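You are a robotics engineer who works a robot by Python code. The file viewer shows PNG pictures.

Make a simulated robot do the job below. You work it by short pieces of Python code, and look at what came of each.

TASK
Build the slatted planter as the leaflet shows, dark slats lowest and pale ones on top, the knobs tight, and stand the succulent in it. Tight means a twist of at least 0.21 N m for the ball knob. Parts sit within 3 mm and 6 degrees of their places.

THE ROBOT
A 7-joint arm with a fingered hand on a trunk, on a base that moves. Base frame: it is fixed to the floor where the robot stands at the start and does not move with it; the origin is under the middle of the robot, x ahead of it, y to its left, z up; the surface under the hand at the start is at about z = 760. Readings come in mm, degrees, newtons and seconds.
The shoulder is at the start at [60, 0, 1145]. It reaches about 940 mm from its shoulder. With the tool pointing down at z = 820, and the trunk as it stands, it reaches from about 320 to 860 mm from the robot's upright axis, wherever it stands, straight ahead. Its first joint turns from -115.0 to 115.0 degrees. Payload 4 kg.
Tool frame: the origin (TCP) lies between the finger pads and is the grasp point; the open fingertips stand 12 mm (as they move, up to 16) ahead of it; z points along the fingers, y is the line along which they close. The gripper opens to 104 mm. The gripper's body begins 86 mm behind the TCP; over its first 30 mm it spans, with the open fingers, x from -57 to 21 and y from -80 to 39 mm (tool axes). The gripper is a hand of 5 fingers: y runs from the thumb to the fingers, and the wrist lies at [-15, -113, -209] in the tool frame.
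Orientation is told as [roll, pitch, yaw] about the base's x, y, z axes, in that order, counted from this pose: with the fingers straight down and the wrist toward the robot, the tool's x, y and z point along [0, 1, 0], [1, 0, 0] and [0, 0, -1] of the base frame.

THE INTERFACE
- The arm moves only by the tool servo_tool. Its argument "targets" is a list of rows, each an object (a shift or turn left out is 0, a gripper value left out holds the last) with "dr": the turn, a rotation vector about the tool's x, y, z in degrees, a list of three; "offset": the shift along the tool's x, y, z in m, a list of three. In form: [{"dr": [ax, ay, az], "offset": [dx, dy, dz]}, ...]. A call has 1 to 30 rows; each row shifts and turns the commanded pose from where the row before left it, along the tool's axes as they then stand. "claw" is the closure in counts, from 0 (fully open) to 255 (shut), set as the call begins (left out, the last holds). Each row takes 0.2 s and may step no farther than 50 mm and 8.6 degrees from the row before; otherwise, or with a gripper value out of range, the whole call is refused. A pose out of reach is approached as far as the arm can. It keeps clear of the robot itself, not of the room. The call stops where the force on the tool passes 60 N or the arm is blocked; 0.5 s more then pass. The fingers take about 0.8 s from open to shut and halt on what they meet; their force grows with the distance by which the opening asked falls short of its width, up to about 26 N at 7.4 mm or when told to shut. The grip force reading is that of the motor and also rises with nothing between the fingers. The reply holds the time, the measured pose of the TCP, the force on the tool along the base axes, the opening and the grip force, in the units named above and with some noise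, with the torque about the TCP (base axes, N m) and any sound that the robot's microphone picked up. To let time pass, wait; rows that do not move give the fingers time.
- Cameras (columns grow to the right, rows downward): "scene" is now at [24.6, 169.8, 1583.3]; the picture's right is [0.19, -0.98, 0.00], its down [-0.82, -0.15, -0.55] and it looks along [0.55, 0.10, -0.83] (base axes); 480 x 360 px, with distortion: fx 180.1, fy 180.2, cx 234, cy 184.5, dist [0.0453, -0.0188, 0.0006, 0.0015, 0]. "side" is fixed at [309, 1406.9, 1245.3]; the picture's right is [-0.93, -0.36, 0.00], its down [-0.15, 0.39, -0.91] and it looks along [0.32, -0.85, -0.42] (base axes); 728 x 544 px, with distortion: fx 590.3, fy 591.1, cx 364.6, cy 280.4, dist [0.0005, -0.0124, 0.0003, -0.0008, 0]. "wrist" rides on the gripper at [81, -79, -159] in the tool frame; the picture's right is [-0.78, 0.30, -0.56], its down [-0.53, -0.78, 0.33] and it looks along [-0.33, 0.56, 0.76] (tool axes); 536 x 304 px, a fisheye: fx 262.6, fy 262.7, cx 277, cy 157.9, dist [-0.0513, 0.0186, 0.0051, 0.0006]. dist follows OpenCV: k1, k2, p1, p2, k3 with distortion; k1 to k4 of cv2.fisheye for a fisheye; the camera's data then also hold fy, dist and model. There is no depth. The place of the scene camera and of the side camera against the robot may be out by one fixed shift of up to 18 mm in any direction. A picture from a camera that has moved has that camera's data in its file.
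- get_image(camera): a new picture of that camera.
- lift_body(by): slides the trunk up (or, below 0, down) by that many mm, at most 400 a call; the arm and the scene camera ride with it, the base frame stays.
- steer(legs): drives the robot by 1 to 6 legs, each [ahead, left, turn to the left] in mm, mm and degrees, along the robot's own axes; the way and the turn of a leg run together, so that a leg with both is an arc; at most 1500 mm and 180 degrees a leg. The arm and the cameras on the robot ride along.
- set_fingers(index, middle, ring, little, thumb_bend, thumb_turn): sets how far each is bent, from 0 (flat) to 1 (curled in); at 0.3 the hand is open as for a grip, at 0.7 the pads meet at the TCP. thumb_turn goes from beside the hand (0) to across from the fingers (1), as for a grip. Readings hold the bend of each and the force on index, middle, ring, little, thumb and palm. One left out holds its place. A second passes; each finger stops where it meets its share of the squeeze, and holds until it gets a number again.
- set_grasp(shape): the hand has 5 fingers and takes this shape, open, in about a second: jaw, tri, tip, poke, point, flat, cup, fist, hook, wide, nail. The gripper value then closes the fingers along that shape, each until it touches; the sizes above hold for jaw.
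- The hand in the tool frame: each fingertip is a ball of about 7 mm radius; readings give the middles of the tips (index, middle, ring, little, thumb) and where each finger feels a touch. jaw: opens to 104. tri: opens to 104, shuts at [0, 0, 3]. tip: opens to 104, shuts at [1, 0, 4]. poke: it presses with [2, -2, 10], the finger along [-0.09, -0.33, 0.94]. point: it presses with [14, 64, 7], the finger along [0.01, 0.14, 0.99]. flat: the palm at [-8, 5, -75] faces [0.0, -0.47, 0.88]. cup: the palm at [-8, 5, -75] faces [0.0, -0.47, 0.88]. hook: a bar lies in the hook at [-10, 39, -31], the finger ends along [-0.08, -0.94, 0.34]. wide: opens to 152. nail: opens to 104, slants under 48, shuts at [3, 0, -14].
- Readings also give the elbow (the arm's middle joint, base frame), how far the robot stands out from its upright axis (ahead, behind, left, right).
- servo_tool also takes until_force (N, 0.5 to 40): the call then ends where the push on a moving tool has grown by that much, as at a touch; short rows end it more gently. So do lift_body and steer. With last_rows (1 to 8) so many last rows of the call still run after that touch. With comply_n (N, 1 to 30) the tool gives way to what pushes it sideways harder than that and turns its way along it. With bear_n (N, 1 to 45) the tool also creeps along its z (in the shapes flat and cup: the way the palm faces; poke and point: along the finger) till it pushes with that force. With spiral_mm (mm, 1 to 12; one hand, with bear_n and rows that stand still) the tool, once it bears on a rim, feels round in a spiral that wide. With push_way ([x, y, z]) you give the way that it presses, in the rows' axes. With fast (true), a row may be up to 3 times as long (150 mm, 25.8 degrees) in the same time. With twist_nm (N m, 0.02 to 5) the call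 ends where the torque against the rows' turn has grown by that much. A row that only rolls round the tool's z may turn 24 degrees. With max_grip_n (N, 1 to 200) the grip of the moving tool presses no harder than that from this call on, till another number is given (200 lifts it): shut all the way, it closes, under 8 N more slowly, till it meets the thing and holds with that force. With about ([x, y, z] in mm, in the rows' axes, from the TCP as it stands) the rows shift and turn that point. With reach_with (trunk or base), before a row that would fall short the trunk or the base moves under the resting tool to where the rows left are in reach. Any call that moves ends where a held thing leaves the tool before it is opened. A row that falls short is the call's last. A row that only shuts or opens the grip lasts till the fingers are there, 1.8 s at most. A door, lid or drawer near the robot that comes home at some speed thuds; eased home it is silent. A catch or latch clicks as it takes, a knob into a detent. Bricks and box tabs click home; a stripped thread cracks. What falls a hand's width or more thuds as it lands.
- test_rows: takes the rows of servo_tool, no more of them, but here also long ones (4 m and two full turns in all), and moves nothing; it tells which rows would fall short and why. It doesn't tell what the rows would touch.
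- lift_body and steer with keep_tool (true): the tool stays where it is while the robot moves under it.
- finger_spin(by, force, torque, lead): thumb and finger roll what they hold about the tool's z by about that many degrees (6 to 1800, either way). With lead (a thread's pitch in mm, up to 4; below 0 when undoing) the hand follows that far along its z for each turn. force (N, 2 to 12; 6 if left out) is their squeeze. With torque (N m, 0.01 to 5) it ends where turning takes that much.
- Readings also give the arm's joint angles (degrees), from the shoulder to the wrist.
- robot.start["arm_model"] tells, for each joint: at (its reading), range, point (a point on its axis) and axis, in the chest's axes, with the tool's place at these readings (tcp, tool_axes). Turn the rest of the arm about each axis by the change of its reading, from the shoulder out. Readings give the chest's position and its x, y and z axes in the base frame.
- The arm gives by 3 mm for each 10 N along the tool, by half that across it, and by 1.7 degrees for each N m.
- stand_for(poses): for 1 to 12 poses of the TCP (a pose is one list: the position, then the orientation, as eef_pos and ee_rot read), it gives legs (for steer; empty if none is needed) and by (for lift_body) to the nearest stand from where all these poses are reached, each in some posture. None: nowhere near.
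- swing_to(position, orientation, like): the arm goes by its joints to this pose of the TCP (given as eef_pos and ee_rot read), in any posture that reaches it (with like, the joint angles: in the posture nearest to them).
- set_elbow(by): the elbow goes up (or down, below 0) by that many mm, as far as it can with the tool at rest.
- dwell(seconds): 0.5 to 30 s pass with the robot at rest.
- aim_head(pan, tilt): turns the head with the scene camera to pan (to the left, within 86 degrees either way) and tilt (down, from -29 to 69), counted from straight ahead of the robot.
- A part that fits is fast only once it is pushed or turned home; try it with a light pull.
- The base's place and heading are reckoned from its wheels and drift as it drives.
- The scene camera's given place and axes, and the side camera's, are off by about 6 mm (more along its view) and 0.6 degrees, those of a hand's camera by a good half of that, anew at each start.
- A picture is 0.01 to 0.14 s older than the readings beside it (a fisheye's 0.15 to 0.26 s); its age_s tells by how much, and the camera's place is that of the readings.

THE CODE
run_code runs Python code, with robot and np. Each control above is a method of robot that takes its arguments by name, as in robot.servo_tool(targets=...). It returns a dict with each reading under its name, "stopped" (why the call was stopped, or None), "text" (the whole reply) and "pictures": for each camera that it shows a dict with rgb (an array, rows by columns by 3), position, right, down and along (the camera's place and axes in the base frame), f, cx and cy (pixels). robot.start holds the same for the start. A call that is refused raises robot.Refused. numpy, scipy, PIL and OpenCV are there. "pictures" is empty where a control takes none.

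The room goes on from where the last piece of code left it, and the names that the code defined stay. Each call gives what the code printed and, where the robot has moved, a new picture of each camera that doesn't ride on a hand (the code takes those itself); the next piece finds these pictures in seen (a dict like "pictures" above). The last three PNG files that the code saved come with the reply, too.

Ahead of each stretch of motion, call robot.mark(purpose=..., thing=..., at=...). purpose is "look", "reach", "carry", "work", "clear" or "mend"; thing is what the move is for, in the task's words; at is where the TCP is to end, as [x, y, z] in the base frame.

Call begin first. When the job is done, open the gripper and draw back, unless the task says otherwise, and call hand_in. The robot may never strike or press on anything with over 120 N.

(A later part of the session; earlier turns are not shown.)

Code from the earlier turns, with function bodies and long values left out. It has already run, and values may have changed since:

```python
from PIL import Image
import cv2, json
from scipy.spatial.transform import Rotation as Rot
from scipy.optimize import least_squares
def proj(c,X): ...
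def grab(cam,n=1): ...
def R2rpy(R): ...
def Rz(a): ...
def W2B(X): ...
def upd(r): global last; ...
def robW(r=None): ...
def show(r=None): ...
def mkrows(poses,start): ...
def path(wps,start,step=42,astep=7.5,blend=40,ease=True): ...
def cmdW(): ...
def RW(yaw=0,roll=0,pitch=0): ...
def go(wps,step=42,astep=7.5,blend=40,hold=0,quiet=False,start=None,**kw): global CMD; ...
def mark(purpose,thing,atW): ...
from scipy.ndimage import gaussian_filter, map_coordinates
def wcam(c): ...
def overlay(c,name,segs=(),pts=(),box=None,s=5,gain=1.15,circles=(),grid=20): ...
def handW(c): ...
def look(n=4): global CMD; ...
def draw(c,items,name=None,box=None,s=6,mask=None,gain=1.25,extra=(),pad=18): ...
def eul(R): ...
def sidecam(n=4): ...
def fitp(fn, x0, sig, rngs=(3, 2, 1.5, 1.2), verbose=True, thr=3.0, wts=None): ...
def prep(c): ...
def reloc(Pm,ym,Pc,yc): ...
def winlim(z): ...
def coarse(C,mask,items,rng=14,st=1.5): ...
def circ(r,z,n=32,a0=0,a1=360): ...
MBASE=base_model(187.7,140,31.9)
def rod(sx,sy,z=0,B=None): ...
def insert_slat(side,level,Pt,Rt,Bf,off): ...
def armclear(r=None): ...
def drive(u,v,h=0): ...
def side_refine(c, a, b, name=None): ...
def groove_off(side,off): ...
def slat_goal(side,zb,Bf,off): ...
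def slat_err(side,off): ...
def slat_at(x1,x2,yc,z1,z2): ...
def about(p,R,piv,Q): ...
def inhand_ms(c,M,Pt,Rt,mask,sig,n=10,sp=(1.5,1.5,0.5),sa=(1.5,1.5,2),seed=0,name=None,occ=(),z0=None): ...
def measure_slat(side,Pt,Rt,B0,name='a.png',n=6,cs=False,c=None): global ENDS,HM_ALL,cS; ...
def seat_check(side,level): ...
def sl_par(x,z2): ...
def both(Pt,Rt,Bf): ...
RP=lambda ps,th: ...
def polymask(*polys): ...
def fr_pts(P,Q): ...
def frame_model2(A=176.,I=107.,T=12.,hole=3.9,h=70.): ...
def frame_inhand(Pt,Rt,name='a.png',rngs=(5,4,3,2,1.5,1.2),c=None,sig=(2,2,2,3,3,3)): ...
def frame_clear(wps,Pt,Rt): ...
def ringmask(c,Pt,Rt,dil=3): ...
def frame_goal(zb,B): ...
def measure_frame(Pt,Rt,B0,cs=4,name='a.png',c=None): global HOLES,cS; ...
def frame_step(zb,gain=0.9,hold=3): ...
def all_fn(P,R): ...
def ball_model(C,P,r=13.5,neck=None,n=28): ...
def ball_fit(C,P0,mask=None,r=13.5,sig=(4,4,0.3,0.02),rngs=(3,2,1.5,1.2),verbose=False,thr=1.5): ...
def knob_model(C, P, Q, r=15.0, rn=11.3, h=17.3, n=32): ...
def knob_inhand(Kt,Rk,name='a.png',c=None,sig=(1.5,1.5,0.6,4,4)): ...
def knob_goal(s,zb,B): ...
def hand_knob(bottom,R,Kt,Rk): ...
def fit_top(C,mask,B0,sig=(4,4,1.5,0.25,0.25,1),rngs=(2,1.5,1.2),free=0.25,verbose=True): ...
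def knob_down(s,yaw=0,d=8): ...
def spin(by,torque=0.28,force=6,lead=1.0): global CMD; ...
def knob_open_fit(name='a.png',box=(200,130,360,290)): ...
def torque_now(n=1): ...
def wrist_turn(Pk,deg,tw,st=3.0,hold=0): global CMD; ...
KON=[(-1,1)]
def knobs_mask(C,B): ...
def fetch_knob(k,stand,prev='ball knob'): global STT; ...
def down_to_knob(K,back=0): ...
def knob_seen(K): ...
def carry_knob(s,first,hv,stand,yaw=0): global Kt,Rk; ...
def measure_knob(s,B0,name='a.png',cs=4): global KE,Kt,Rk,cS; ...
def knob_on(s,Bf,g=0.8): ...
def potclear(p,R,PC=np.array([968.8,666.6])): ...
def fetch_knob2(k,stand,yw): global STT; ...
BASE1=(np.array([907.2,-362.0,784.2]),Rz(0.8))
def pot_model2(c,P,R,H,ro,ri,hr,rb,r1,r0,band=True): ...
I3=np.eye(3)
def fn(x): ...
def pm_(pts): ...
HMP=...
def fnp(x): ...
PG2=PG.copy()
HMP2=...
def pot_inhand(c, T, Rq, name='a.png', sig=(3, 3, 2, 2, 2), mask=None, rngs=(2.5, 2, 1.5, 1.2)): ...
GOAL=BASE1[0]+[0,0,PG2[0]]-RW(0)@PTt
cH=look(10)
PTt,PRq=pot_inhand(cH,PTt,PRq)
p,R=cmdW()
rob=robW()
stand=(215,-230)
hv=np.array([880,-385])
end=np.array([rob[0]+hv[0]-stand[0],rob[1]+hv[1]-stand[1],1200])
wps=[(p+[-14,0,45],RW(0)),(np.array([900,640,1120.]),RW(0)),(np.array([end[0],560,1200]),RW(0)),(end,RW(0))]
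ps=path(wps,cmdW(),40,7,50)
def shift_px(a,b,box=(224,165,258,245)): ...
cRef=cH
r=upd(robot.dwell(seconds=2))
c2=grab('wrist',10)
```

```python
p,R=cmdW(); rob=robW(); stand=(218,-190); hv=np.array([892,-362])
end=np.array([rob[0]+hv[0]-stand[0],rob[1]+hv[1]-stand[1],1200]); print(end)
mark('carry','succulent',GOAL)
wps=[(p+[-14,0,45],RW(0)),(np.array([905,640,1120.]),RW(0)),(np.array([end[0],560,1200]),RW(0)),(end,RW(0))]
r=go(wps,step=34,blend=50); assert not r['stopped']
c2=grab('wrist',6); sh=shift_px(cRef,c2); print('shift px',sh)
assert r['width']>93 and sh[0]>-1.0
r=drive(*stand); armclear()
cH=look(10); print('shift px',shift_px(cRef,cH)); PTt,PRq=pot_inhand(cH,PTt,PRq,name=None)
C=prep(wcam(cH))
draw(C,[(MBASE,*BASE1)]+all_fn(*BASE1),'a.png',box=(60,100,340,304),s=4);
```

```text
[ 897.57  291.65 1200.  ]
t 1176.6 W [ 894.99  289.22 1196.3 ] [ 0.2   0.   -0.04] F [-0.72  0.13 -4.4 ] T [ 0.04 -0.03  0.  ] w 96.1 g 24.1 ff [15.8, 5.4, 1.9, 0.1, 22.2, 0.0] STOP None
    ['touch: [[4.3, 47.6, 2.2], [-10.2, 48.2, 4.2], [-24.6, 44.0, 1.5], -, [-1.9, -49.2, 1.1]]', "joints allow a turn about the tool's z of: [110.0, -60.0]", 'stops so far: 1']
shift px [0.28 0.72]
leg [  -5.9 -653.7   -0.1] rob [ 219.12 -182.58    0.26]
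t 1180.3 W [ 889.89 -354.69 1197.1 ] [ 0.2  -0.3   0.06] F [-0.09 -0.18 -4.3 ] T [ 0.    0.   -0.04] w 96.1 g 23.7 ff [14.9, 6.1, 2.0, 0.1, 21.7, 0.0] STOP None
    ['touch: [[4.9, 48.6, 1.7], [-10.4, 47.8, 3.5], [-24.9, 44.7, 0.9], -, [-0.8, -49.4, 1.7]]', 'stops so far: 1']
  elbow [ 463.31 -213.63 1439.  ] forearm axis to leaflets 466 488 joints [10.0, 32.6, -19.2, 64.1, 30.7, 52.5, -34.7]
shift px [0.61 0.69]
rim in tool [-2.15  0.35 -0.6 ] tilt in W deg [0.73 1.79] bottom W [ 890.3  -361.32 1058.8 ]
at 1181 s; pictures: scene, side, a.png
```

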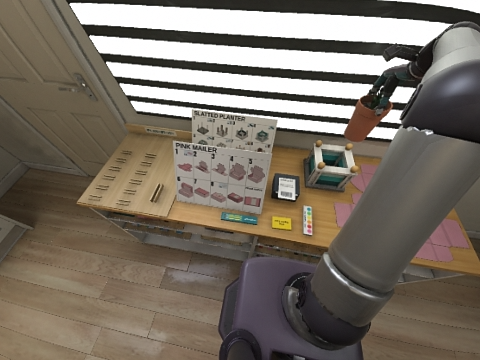

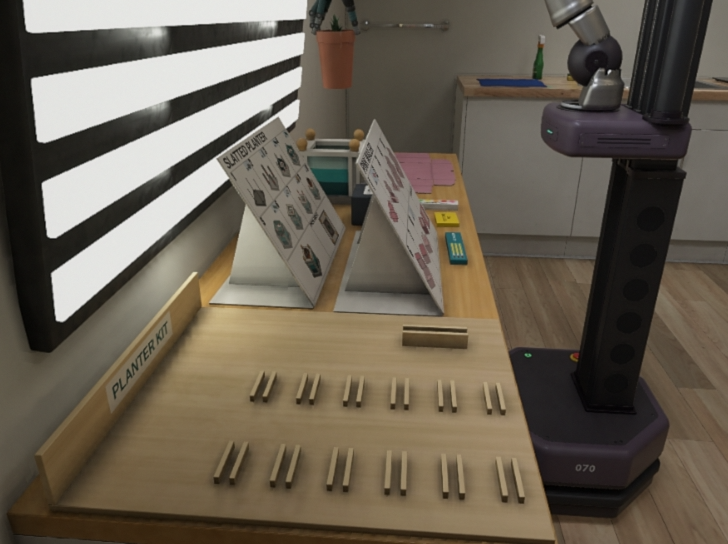

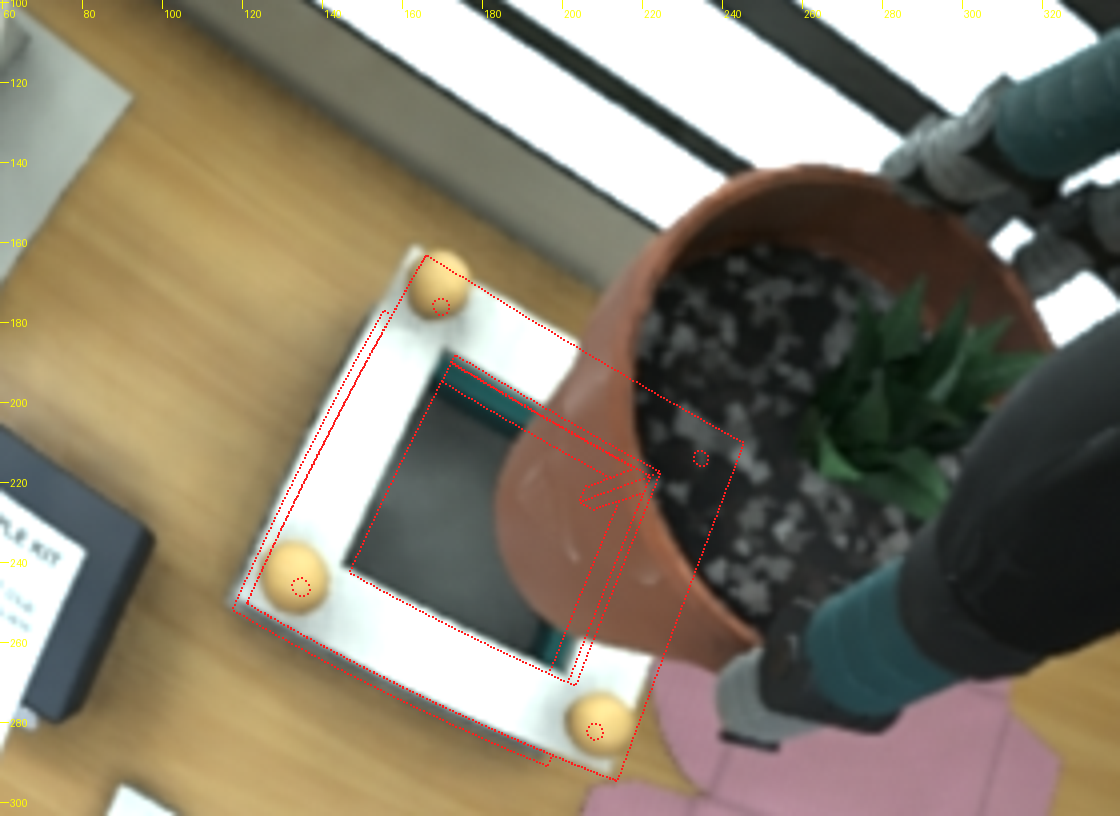

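```python
HMPOT=pm_([(179,228),(181,214),(188,203),(196,192),(202,178),(212,162),(224,149),(240,138),(275,128),(300,95),(536,60),(536,304),(232,304),(232,271),(218,267),(200,263),(188,253),(181,241)])
mk=HMPOT|knobs_mask(C,BASE1)
d=coarse(C,mk,[(MBASE,*BASE1)]+all_fn(*BASE1),rng=12); B0=(BASE1[0]+np.r_[d,0],BASE1[1]); print(d)
Bf=fit_top(C,HMPOT|knobs_mask(C,B0),B0,sig=(6,6,1.5,0.05,0.05,1),rngs=(3,2,1.5,1.2)); print(Bf[0],eul(Bf[1]))
draw(C,[(MBASE,*Bf)]+all_fn(*Bf),'a.png',mask=HMPOT,box=(100,140,260,304),s=6)
reloc(Bf[0],eul(Bf[1])[2],BASE1[0],0.8)
def upright(Rq,yaw=0.8):
    R=RW(yaw); ax=R@Rq@[0,0,1]; w=np.cross(ax,[0,0,1]); return Rot.from_rotvec(w).as_matrix()@R
try: Rot
except NameError:
    from scipy.spatial.transform import Rotation as Rot
PTt=np.array([-1.7,0.0,-1.5]); Ru=upright(PRq); print(R2rpy(Ru), Ru@PRq@[0,0,1])
```

```text
[1.5 6. ]
  top fit [-0.28 -0.3   0.17 -0.02 -0.    0.57  0.31  0.03  0.18]
[ 908.42 -356.3   784.37] [-0.02 -0.    1.37]
  reloc shift [-1.22 -5.7 ] turn -0.57 rob [ 219.7  -181.59   -0.31]
[ 2.16 -0.96  0.78] [0. 0. 1.]
at 1181 s; pictures: a.png
```

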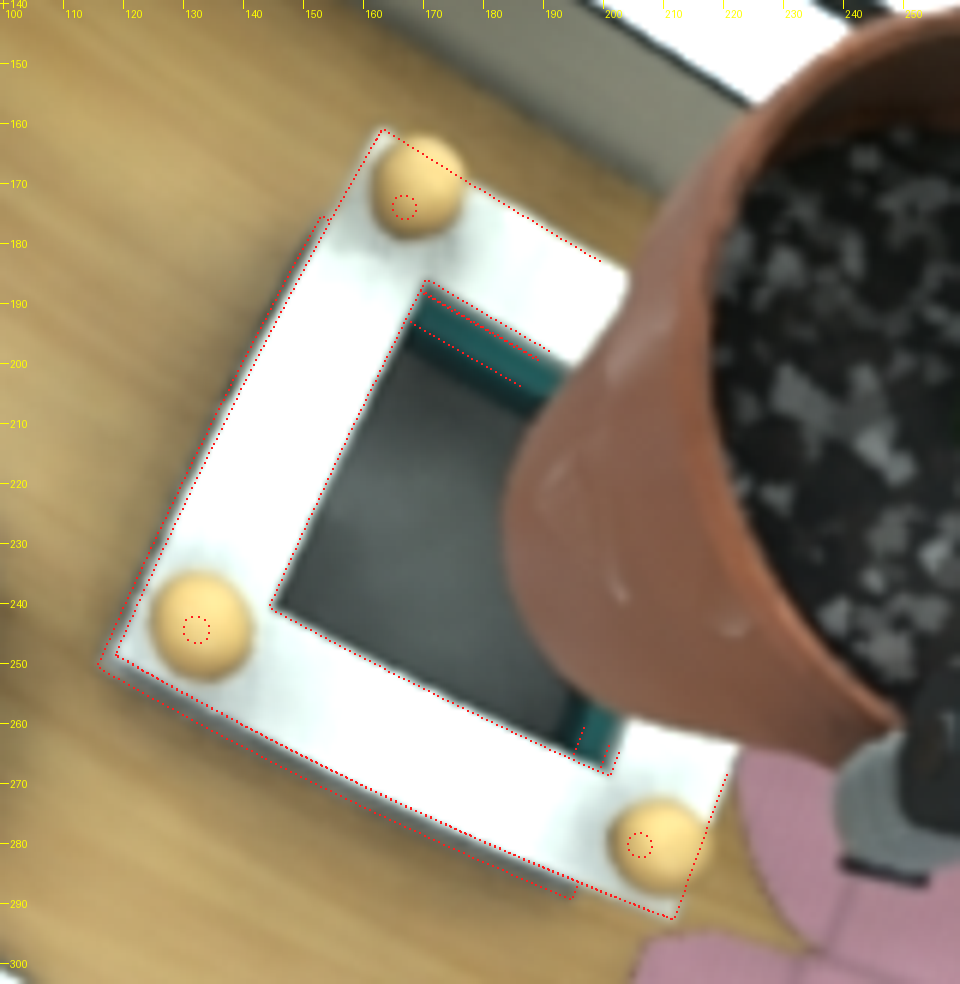

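```python
def pot_hand(B,h,R): return B[0]+[0,0,PG2[0]+h]-R@PTt
mark('carry','succulent',pot_hand(BASE1,0,Ru))
wps=[(pot_hand(BASE1,185,Ru),Ru),(pot_hand(BASE1,30,Ru),Ru)]
r=go(wps,step=26,blend=20,hold=3); assert not r['stopped']
def measure_pot(B0,name='a.png'):
    global PTt,PRq,cH
    cH=look(10); C=prep(wcam(cH)); print('shift px',shift_px(cRef,cH))
    PTt,PRq=pot_inhand(cH,PTt,PRq,name=None,sig=(1.5,1.5,0.7,2,2),mask=HMP2|MLOW)
    Bf=fit_top(C,HMPOT|knobs_mask(C,B0),(B0[0],Rz(eul(B0[1])[2])),sig=(4,4,1.5,0.1,0.1,1),rngs=(2.5,2,1.5,1.2))
    p,R=handW(cH); Q=R@PRq; T=p+R@PTt; P=T-Q@[0,0,PG2[0]]
    print('base',Bf[0],eul(Bf[1]),' rim vs centre',Bf[1].T@(T-Bf[0]),' foot vs centre',Bf[1].T@(P-Bf[0]))
    im=draw(C,[(MBASE,*Bf)]+all_fn(*Bf),None,mask=HMPOT,box=(110,70,400,304),s=4)
    im2=draw(C,[(pot_model2(C,P,Q,*PG2,band=False),P,Q)],None,mask=HMP2,box=(110,70,400,304),s=4)
    red=(im2[...,0]==255)&(im2[...,1]==30)&(im2[...,2]==30); im=im.copy(); im[red]=(0,255,255); Image.fromarray(im).save(name)
    return Bf,T,P
MLOW=np.zeros((304,536),bool)
Bf,T,P=measure_pot(BASE1)
```

```text
t 1184.2 W [ 905.1  -361.63  951.6 ] [ 2.2  -0.8   0.69] F [-0.49 -1.21 -3.9 ] T [0.01 0.03 0.02] w 96.6 g 24.2 ff [13.7, 5.7, 2.5, 0.0, 20.8, 0.0] STOP None
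    ['mean force: [-0.09, -0.16, -4.17]', 'touch: [[4.4, 49.1, 2.7], [-9.5, 49.2, 5.2], [-24.9, 45.1, 1.7], -, [-1.8, -48.1, 1.2]]', "joints allow a turn about the tool's z of: [130.0, -80.0]", 'stops so far: 1']
shift px [0.27 0.67]
rim in tool [-1.86  0.14 -1.  ] tilt in W deg [0.43 0.08] bottom W [ 904.38 -362.86  813.92]
  top fit [-2.1  -0.44  1.05 -0.   -0.01  0.01  0.03 -0.02 -0.  ]
base [ 905.1  -362.44  785.25] [-0.   -0.01  0.81]  rim vs centre [  0.34  -0.22 167.83]  foot vs centre [-0.73 -0.41 28.67]
at 1184 s; pictures: scene, side, a.png
```

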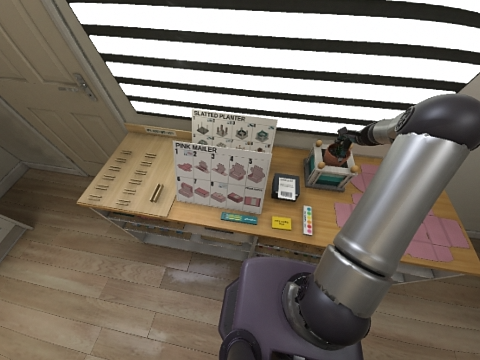

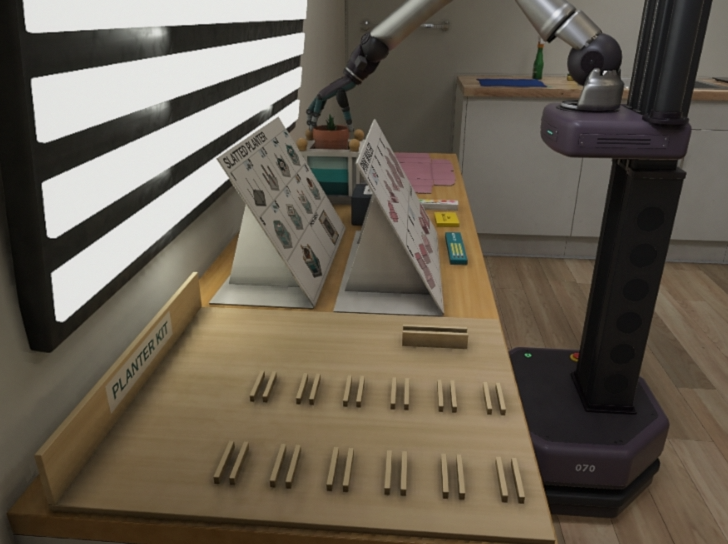

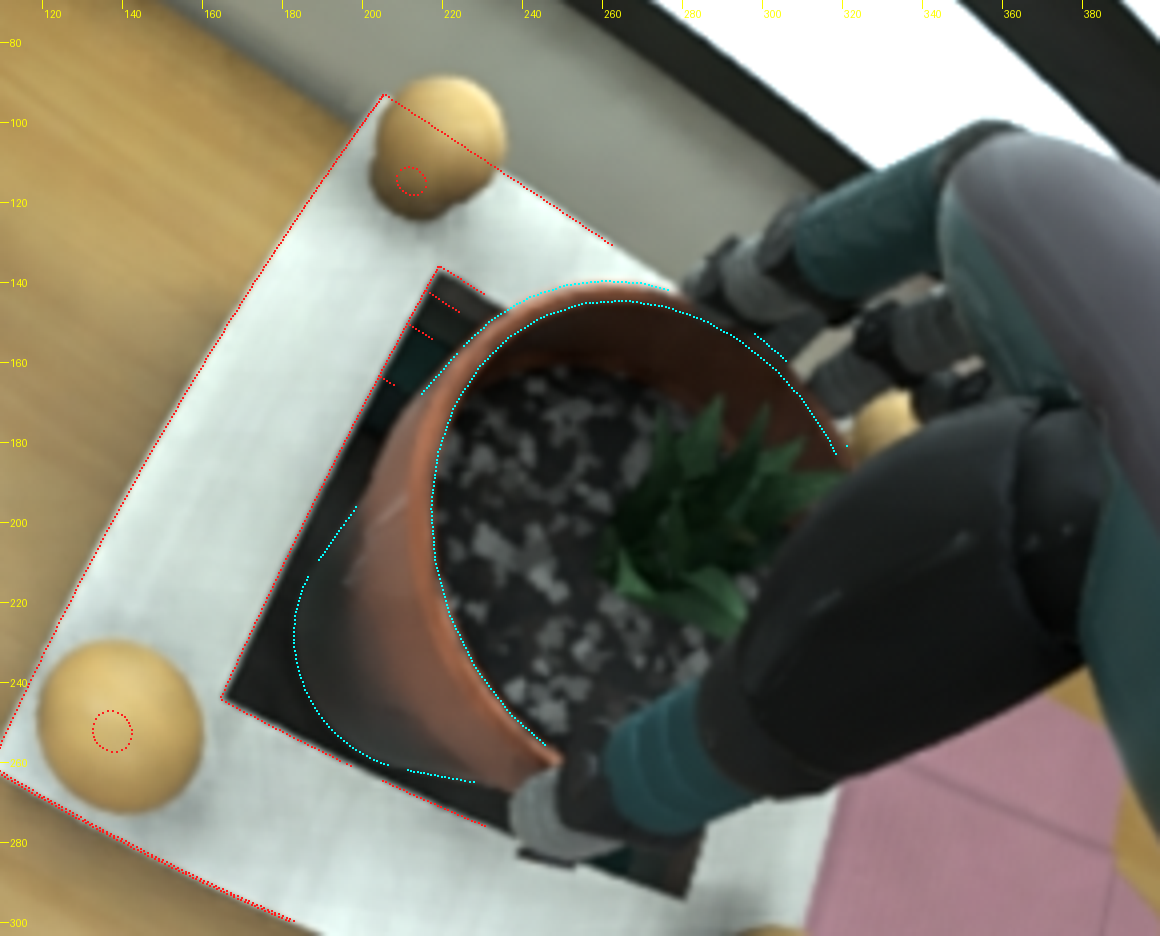

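```python
p,R=cmdW(); e=(P-Bf[0]); d=np.array([-e[0]*0.6,-e[1]*0.6,0]); dz=e[2]
mark('carry','succulent',p+d-[0,0,dz])
zs=list(np.linspace(0,dz-5,6)[1:])+list(np.arange(dz-3.5,dz+5.1,1.5))
ps=[(p+d*min(1,z/10)-[0,0,z],R) for z in zs]
r=upd(robot.servo_tool(targets=mkrows(ps,(p,R)),until_force=3.5)); CMD=None; show(r)
Bf,T,P=measure_pot(Bf)
```

```text
t 1186.8 W [ 906.81 -359.35  923.9 ] [ 2.2  -0.8   0.69] F [ 0.36  0.94 -1.9 ] T [ 0.04 -0.02  0.  ] w 96.7 g 23.9 ff [13.1, 5.6, 2.0, 0.0, 20.1, 0.0] STOP stopped in row 10: the force on the tool changed by as much as was asked; the commanded pose now lies on the row's line, as far along as the tool got
    ['touch: [[4.9, 48.4, 3.8], [-9.9, 48.9, 5.1], [-25.3, 44.5, 2.3], -, [-0.5, -48.1, 1.9]]', "joints allow a turn about the tool's z of: [130.0, -80.0]", 'stops so far: 1', "stopped in row 10: the force on the tool changed by as much as was asked; the commanded pose now lies on the row's line, as far along as the tool got"]
shift px [0.26 0.91]
rim in tool [-2.18  0.3  -0.36] tilt in W deg [ 0.5  -0.01] bottom W [ 905.22 -361.14  784.46]
  top fit [ 0.45  0.29 -1.31 -0.01  0.01 -0.01  0.01 -0.    0.  ]
base [ 905.56 -362.15  783.94] [-0.01  0.01  0.8 ]  rim vs centre [  0.86   0.95 139.68]  foot vs centre [-0.32  1.01  0.52]
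at 1187 s; pictures: scene, side, a.png
```

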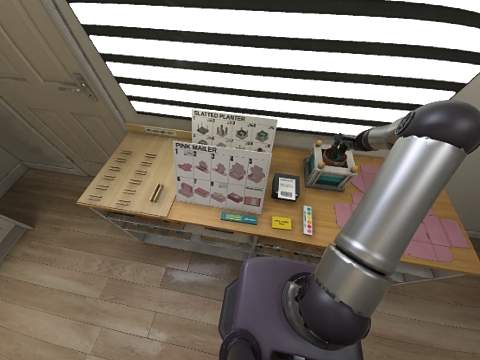

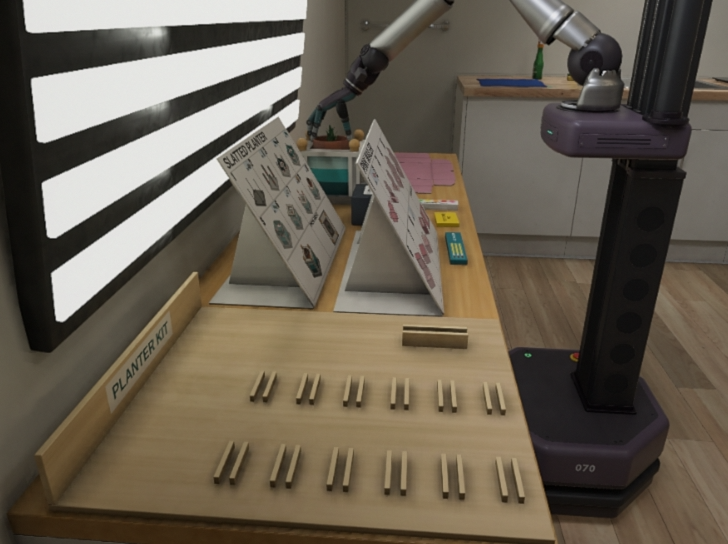

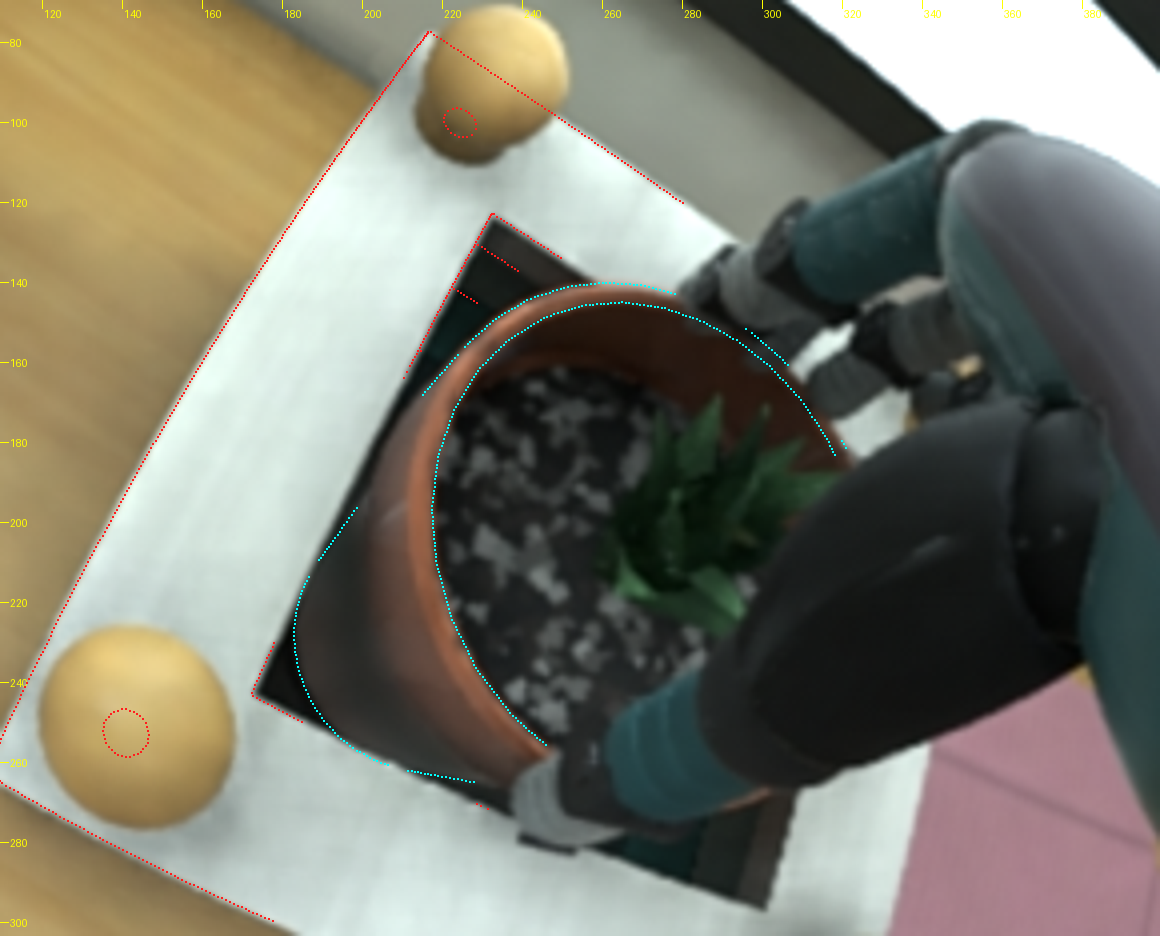

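```python
p,R=cmdW(); mark('clear','succulent',[850,-400,1080])
r=upd(robot.servo_tool(targets=[{'offset':[0,0,0]}]*2,claw=58)); show(r); print(r['fingertips'])
HMP2s=HMP2; HMP2=HMP|pm_([(228,304),(232,266),(258,250),(280,234),(296,208),(312,190),(330,178),(400,304)])
Bf,T,P=measure_pot(Bf)
```

```text
t 1188.3 W [ 906.27 -359.53  923.6 ] [ 2.2  -0.8   0.69] F [-0.63  0.09  0.5 ] T [ 0.01  0.02 -0.03] w 116.7 g 0.0 ff [0.0, 0.0, 0.0, 0.0, 0.1, 0.0] STOP None
    ['mean force: [-0.15, 0.13, -0.49]', "joints allow a turn about the tool's z of: [130.0, -80.0]", 'stops so far: 1']
[[6.3, 66.6, -1.7], [-11.1, 64.7, -0.1], [-27.8, 65.8, -3.4], [-43.1, 63.4, -24.1], [-0.2, -65.9, -1.5]]
shift px [0.58 1.43]
rim in tool [-2.51 -0.   -0.26] tilt in W deg [0.23 0.15] bottom W [ 905.91 -362.38  783.29]
  top fit [ 0.35 -0.55 -0.11 -0.    0.01  0.01  0.02 -0.01 -0.  ]
base [ 905.91 -362.69  783.83] [-0.    0.01  0.81]  rim vs centre [  0.54   0.66 138.62]  foot vs centre [ 0.01  0.32 -0.54]
at 1188 s; pictures: scene, side, a.png
```

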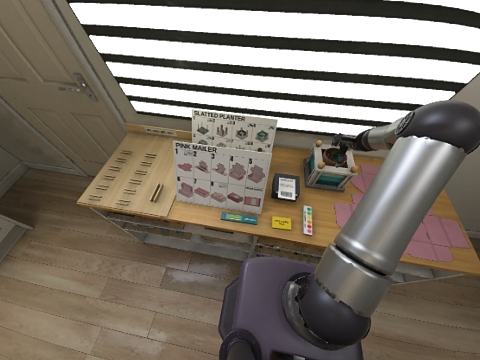

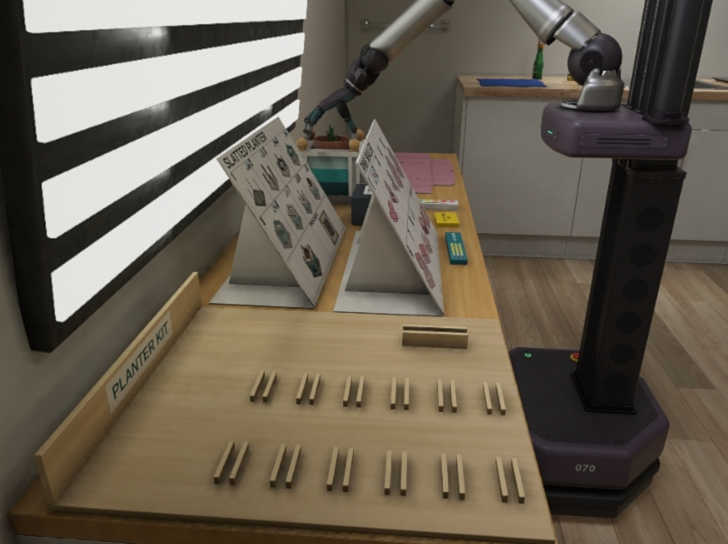

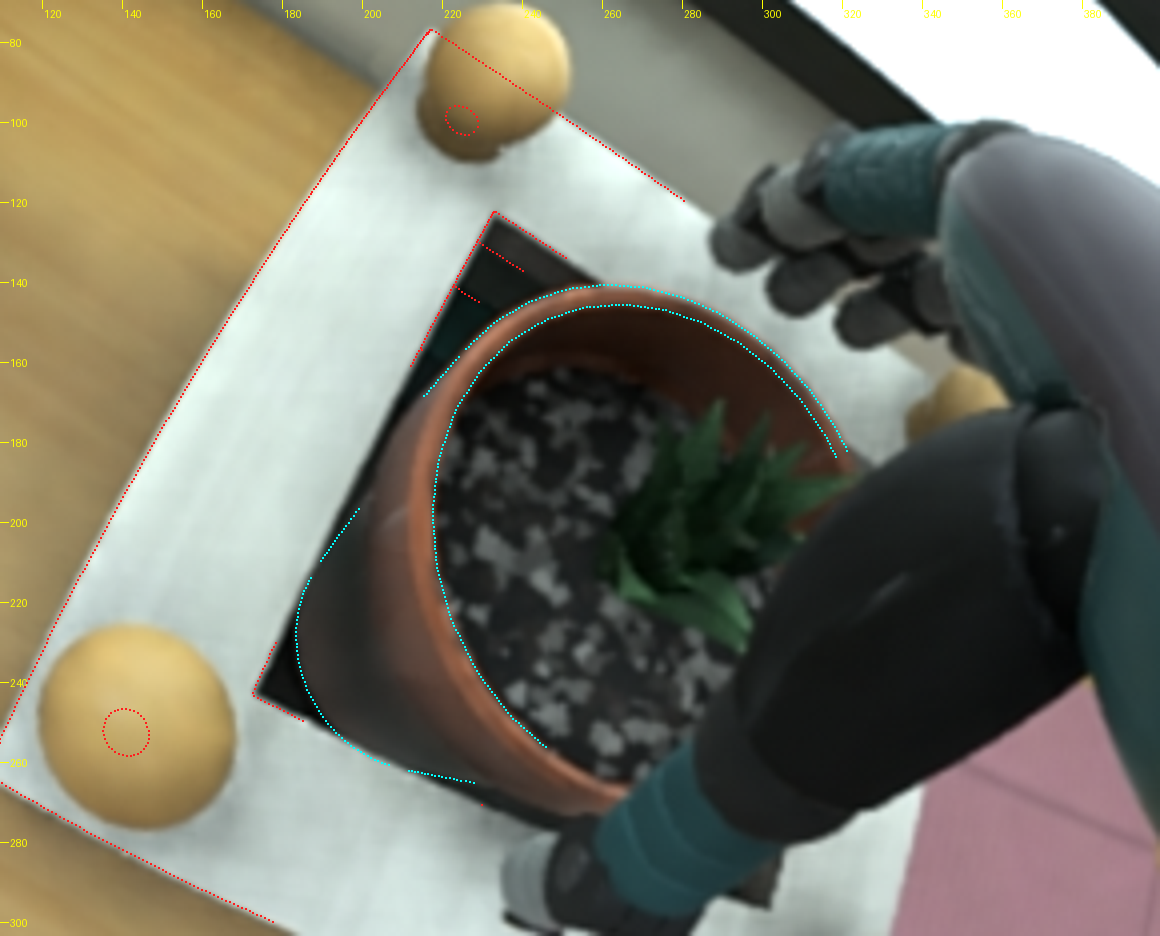

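```python
p,R=cmdW(); end=np.array([770,-420,1090.]); mark('clear','succulent',end)
r=go([(p+[0,0,100],R),(end,RW(0))],step=40,blend=30,hold=1)
cF=look(10); C=prep(wcam(cF))
overlay(C,'a.png',box=(60,20,330,280),s=4)
Cs=prep(sidecam(10)); overlay(Cs,'b.png',box=(280,100,400,230),s=8)
sc=grab('scene',8); Image.fromarray(sc['rgb'].clip(0,255).astype(np.uint8)[90:270,60:480]).resize((1470,630),Image.BICUBIC).save('c.png')
```

```text
t 1190.3 W [ 770.3 -420.2 1091.9] [-0.3  -0.2   0.09] F [ 0.05  0.31 -0.8 ] T [-0.01 -0.05  0.03] w 115.7 g 0.0 ff [0.0, 0.0, 0.0, 0.0, 0.1, 0.1] STOP None
    ["joints allow a turn about the tool's z of: [170.0, -110.0]", 'stops so far: 1']
at 1190 s; pictures: scene, side, a.png, b.png, c.png
```

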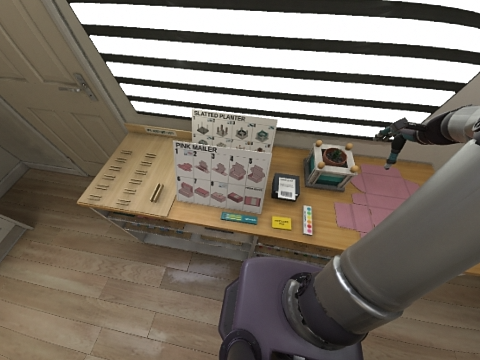

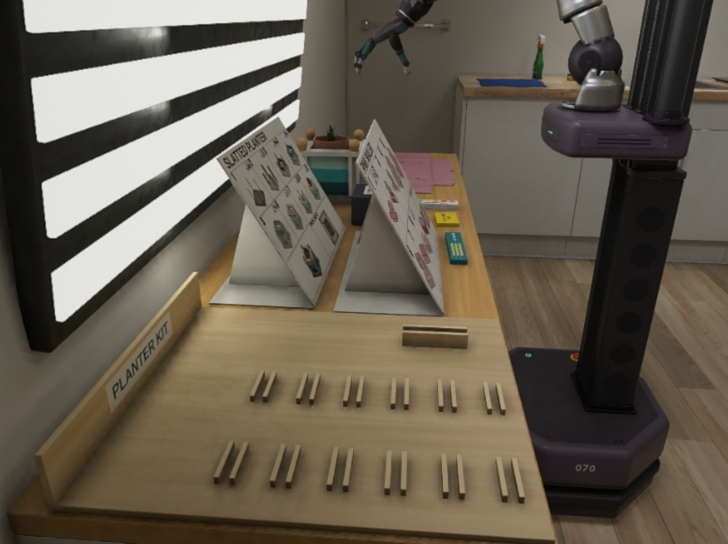

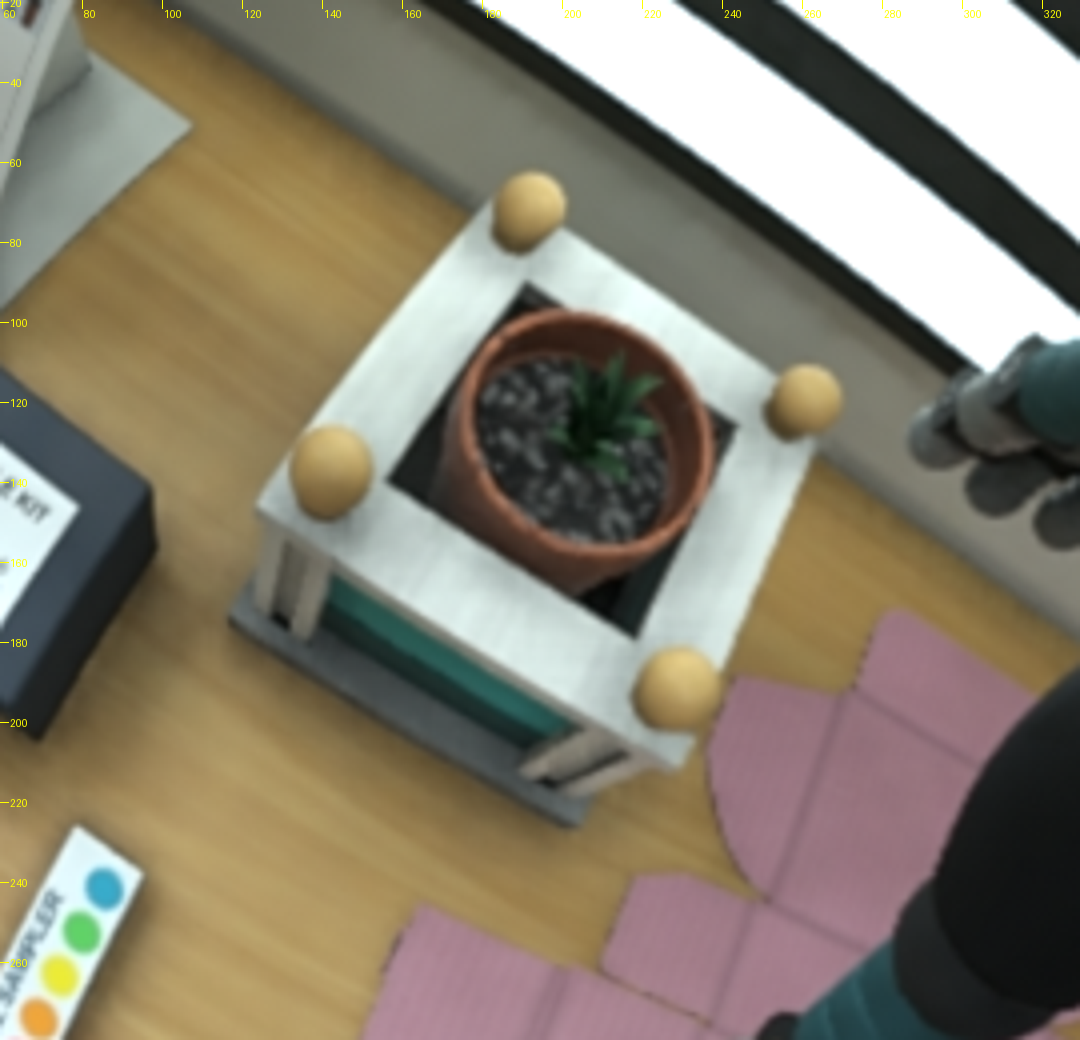

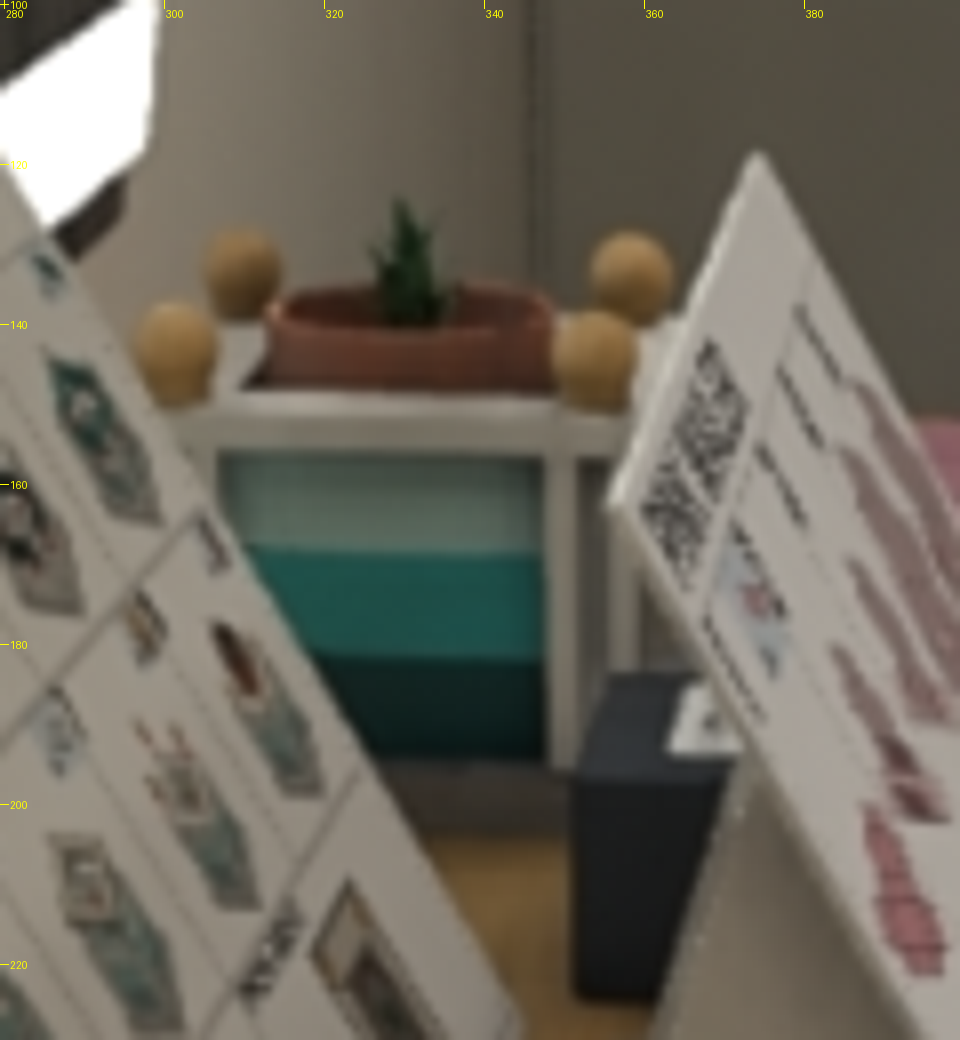

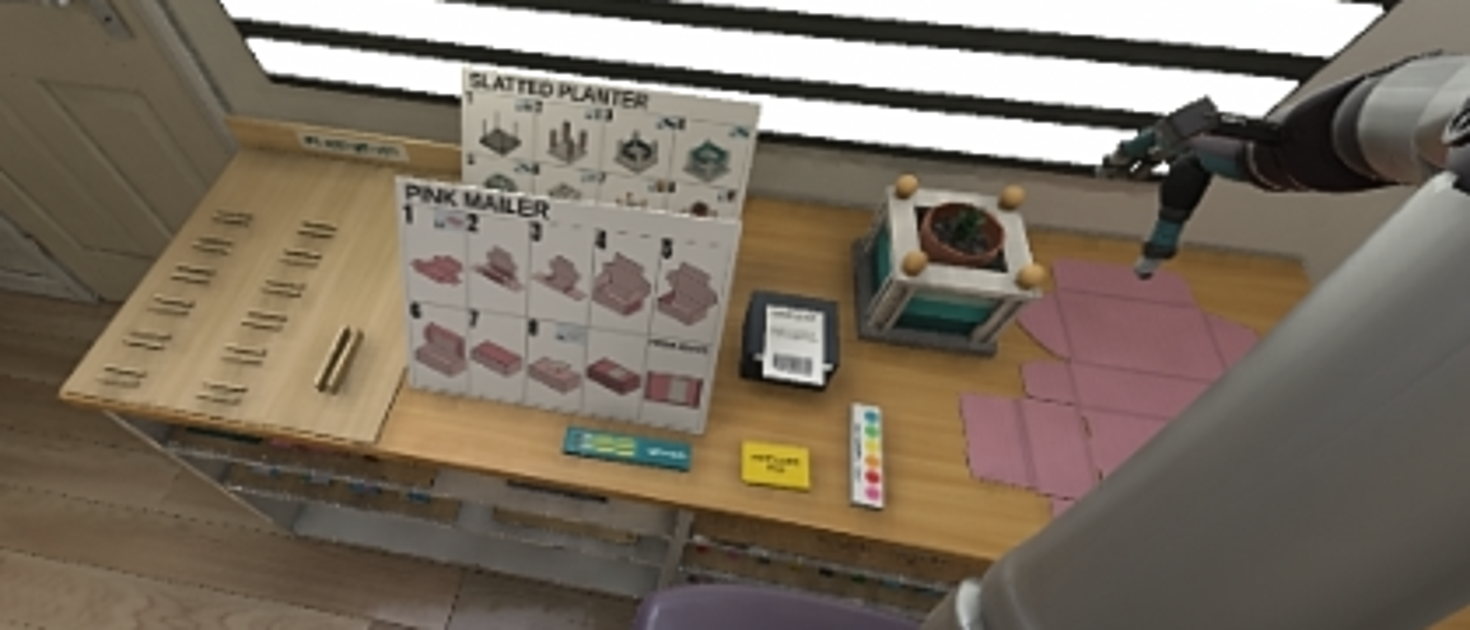

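```python
def diskmask(C,q,r):
    m=np.zeros((304,536),np.uint8); uv=proj(C,q)[0]; cv2.circle(m,(int(round(uv[0])),int(round(uv[1]))),int(r*1.1*C['f']/np.linalg.norm(q-C['position']))+2,1,-1); return m>0
mk=HMP|knobs_mask(C,Bf)|diskmask(C,Bf[0]+[0,0,135],50)
B3=fit_top(C,mk,Bf,sig=(4,4,1.5,0.2,0.2,1),rngs=(2.5,2,1.5,1.2)); print(B3[0],eul(B3[1]))
items=[(MBASE,*B3)]+all_fn(*B3)
for sx,sy in KON:
    def fk(x):
        P=rod(sx,sy,138.3+x[0],B3); return [(C,None,[(ball_model(C,P,14.93),P,I3)])]
    x=fitp(fk,[0.],[3],rngs=(1.5,1.2),thr=2,verbose=False); print((sx,sy),'knob height off seat mm',x.round(2)); items+=fk(x)[0][2]
def fq(x):
    P=B3[0]+[x[0],x[1],0]; M=dict(S=np.array(circ(PG2[2],PG2[0],32),float),B=np.zeros((0,2,3))); return [(C,None,[(M,P,I3)])]
x=fitp(fq,[0.,0.],[3,3],rngs=(1.5,1.2),thr=2,verbose=False); print('pot off centre mm',x.round(2)); items+=fq(x)[0][2]
draw(C,items,'a.png',box=(100,50,290,240),s=5);
```

```text
top fit [-3.22 -2.28  0.98  0.06  0.03 -0.11  0.17  0.1   0.02]
[ 902.69 -364.98  784.81] [0.05 0.04 0.7 ]
(-1, 1) knob height off seat mm [-0.]
(-1, -1) knob height off seat mm [-0.36]
(1, -1) knob height off seat mm [0.47]
(1, 1) knob height off seat mm [0.01]
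pot off centre mm [1.5  0.52]
at 1190 s; pictures: a.png
```

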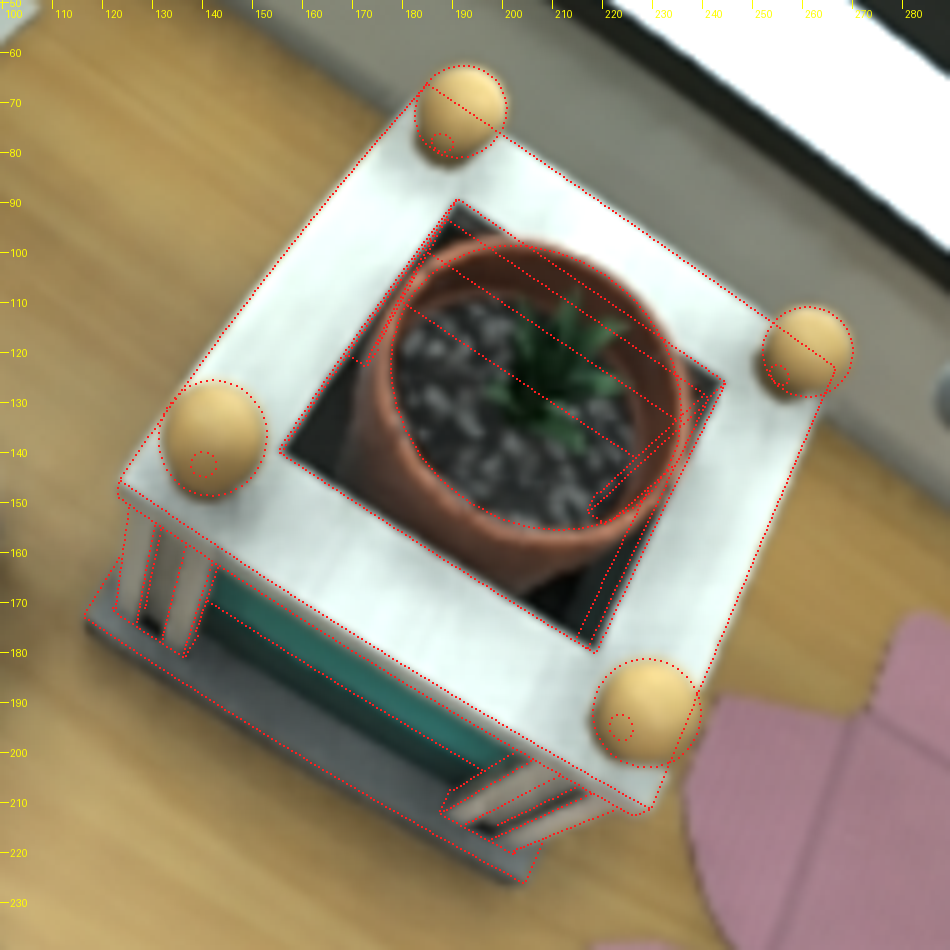

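Request:
hand_in()

```text
Handed in.
```

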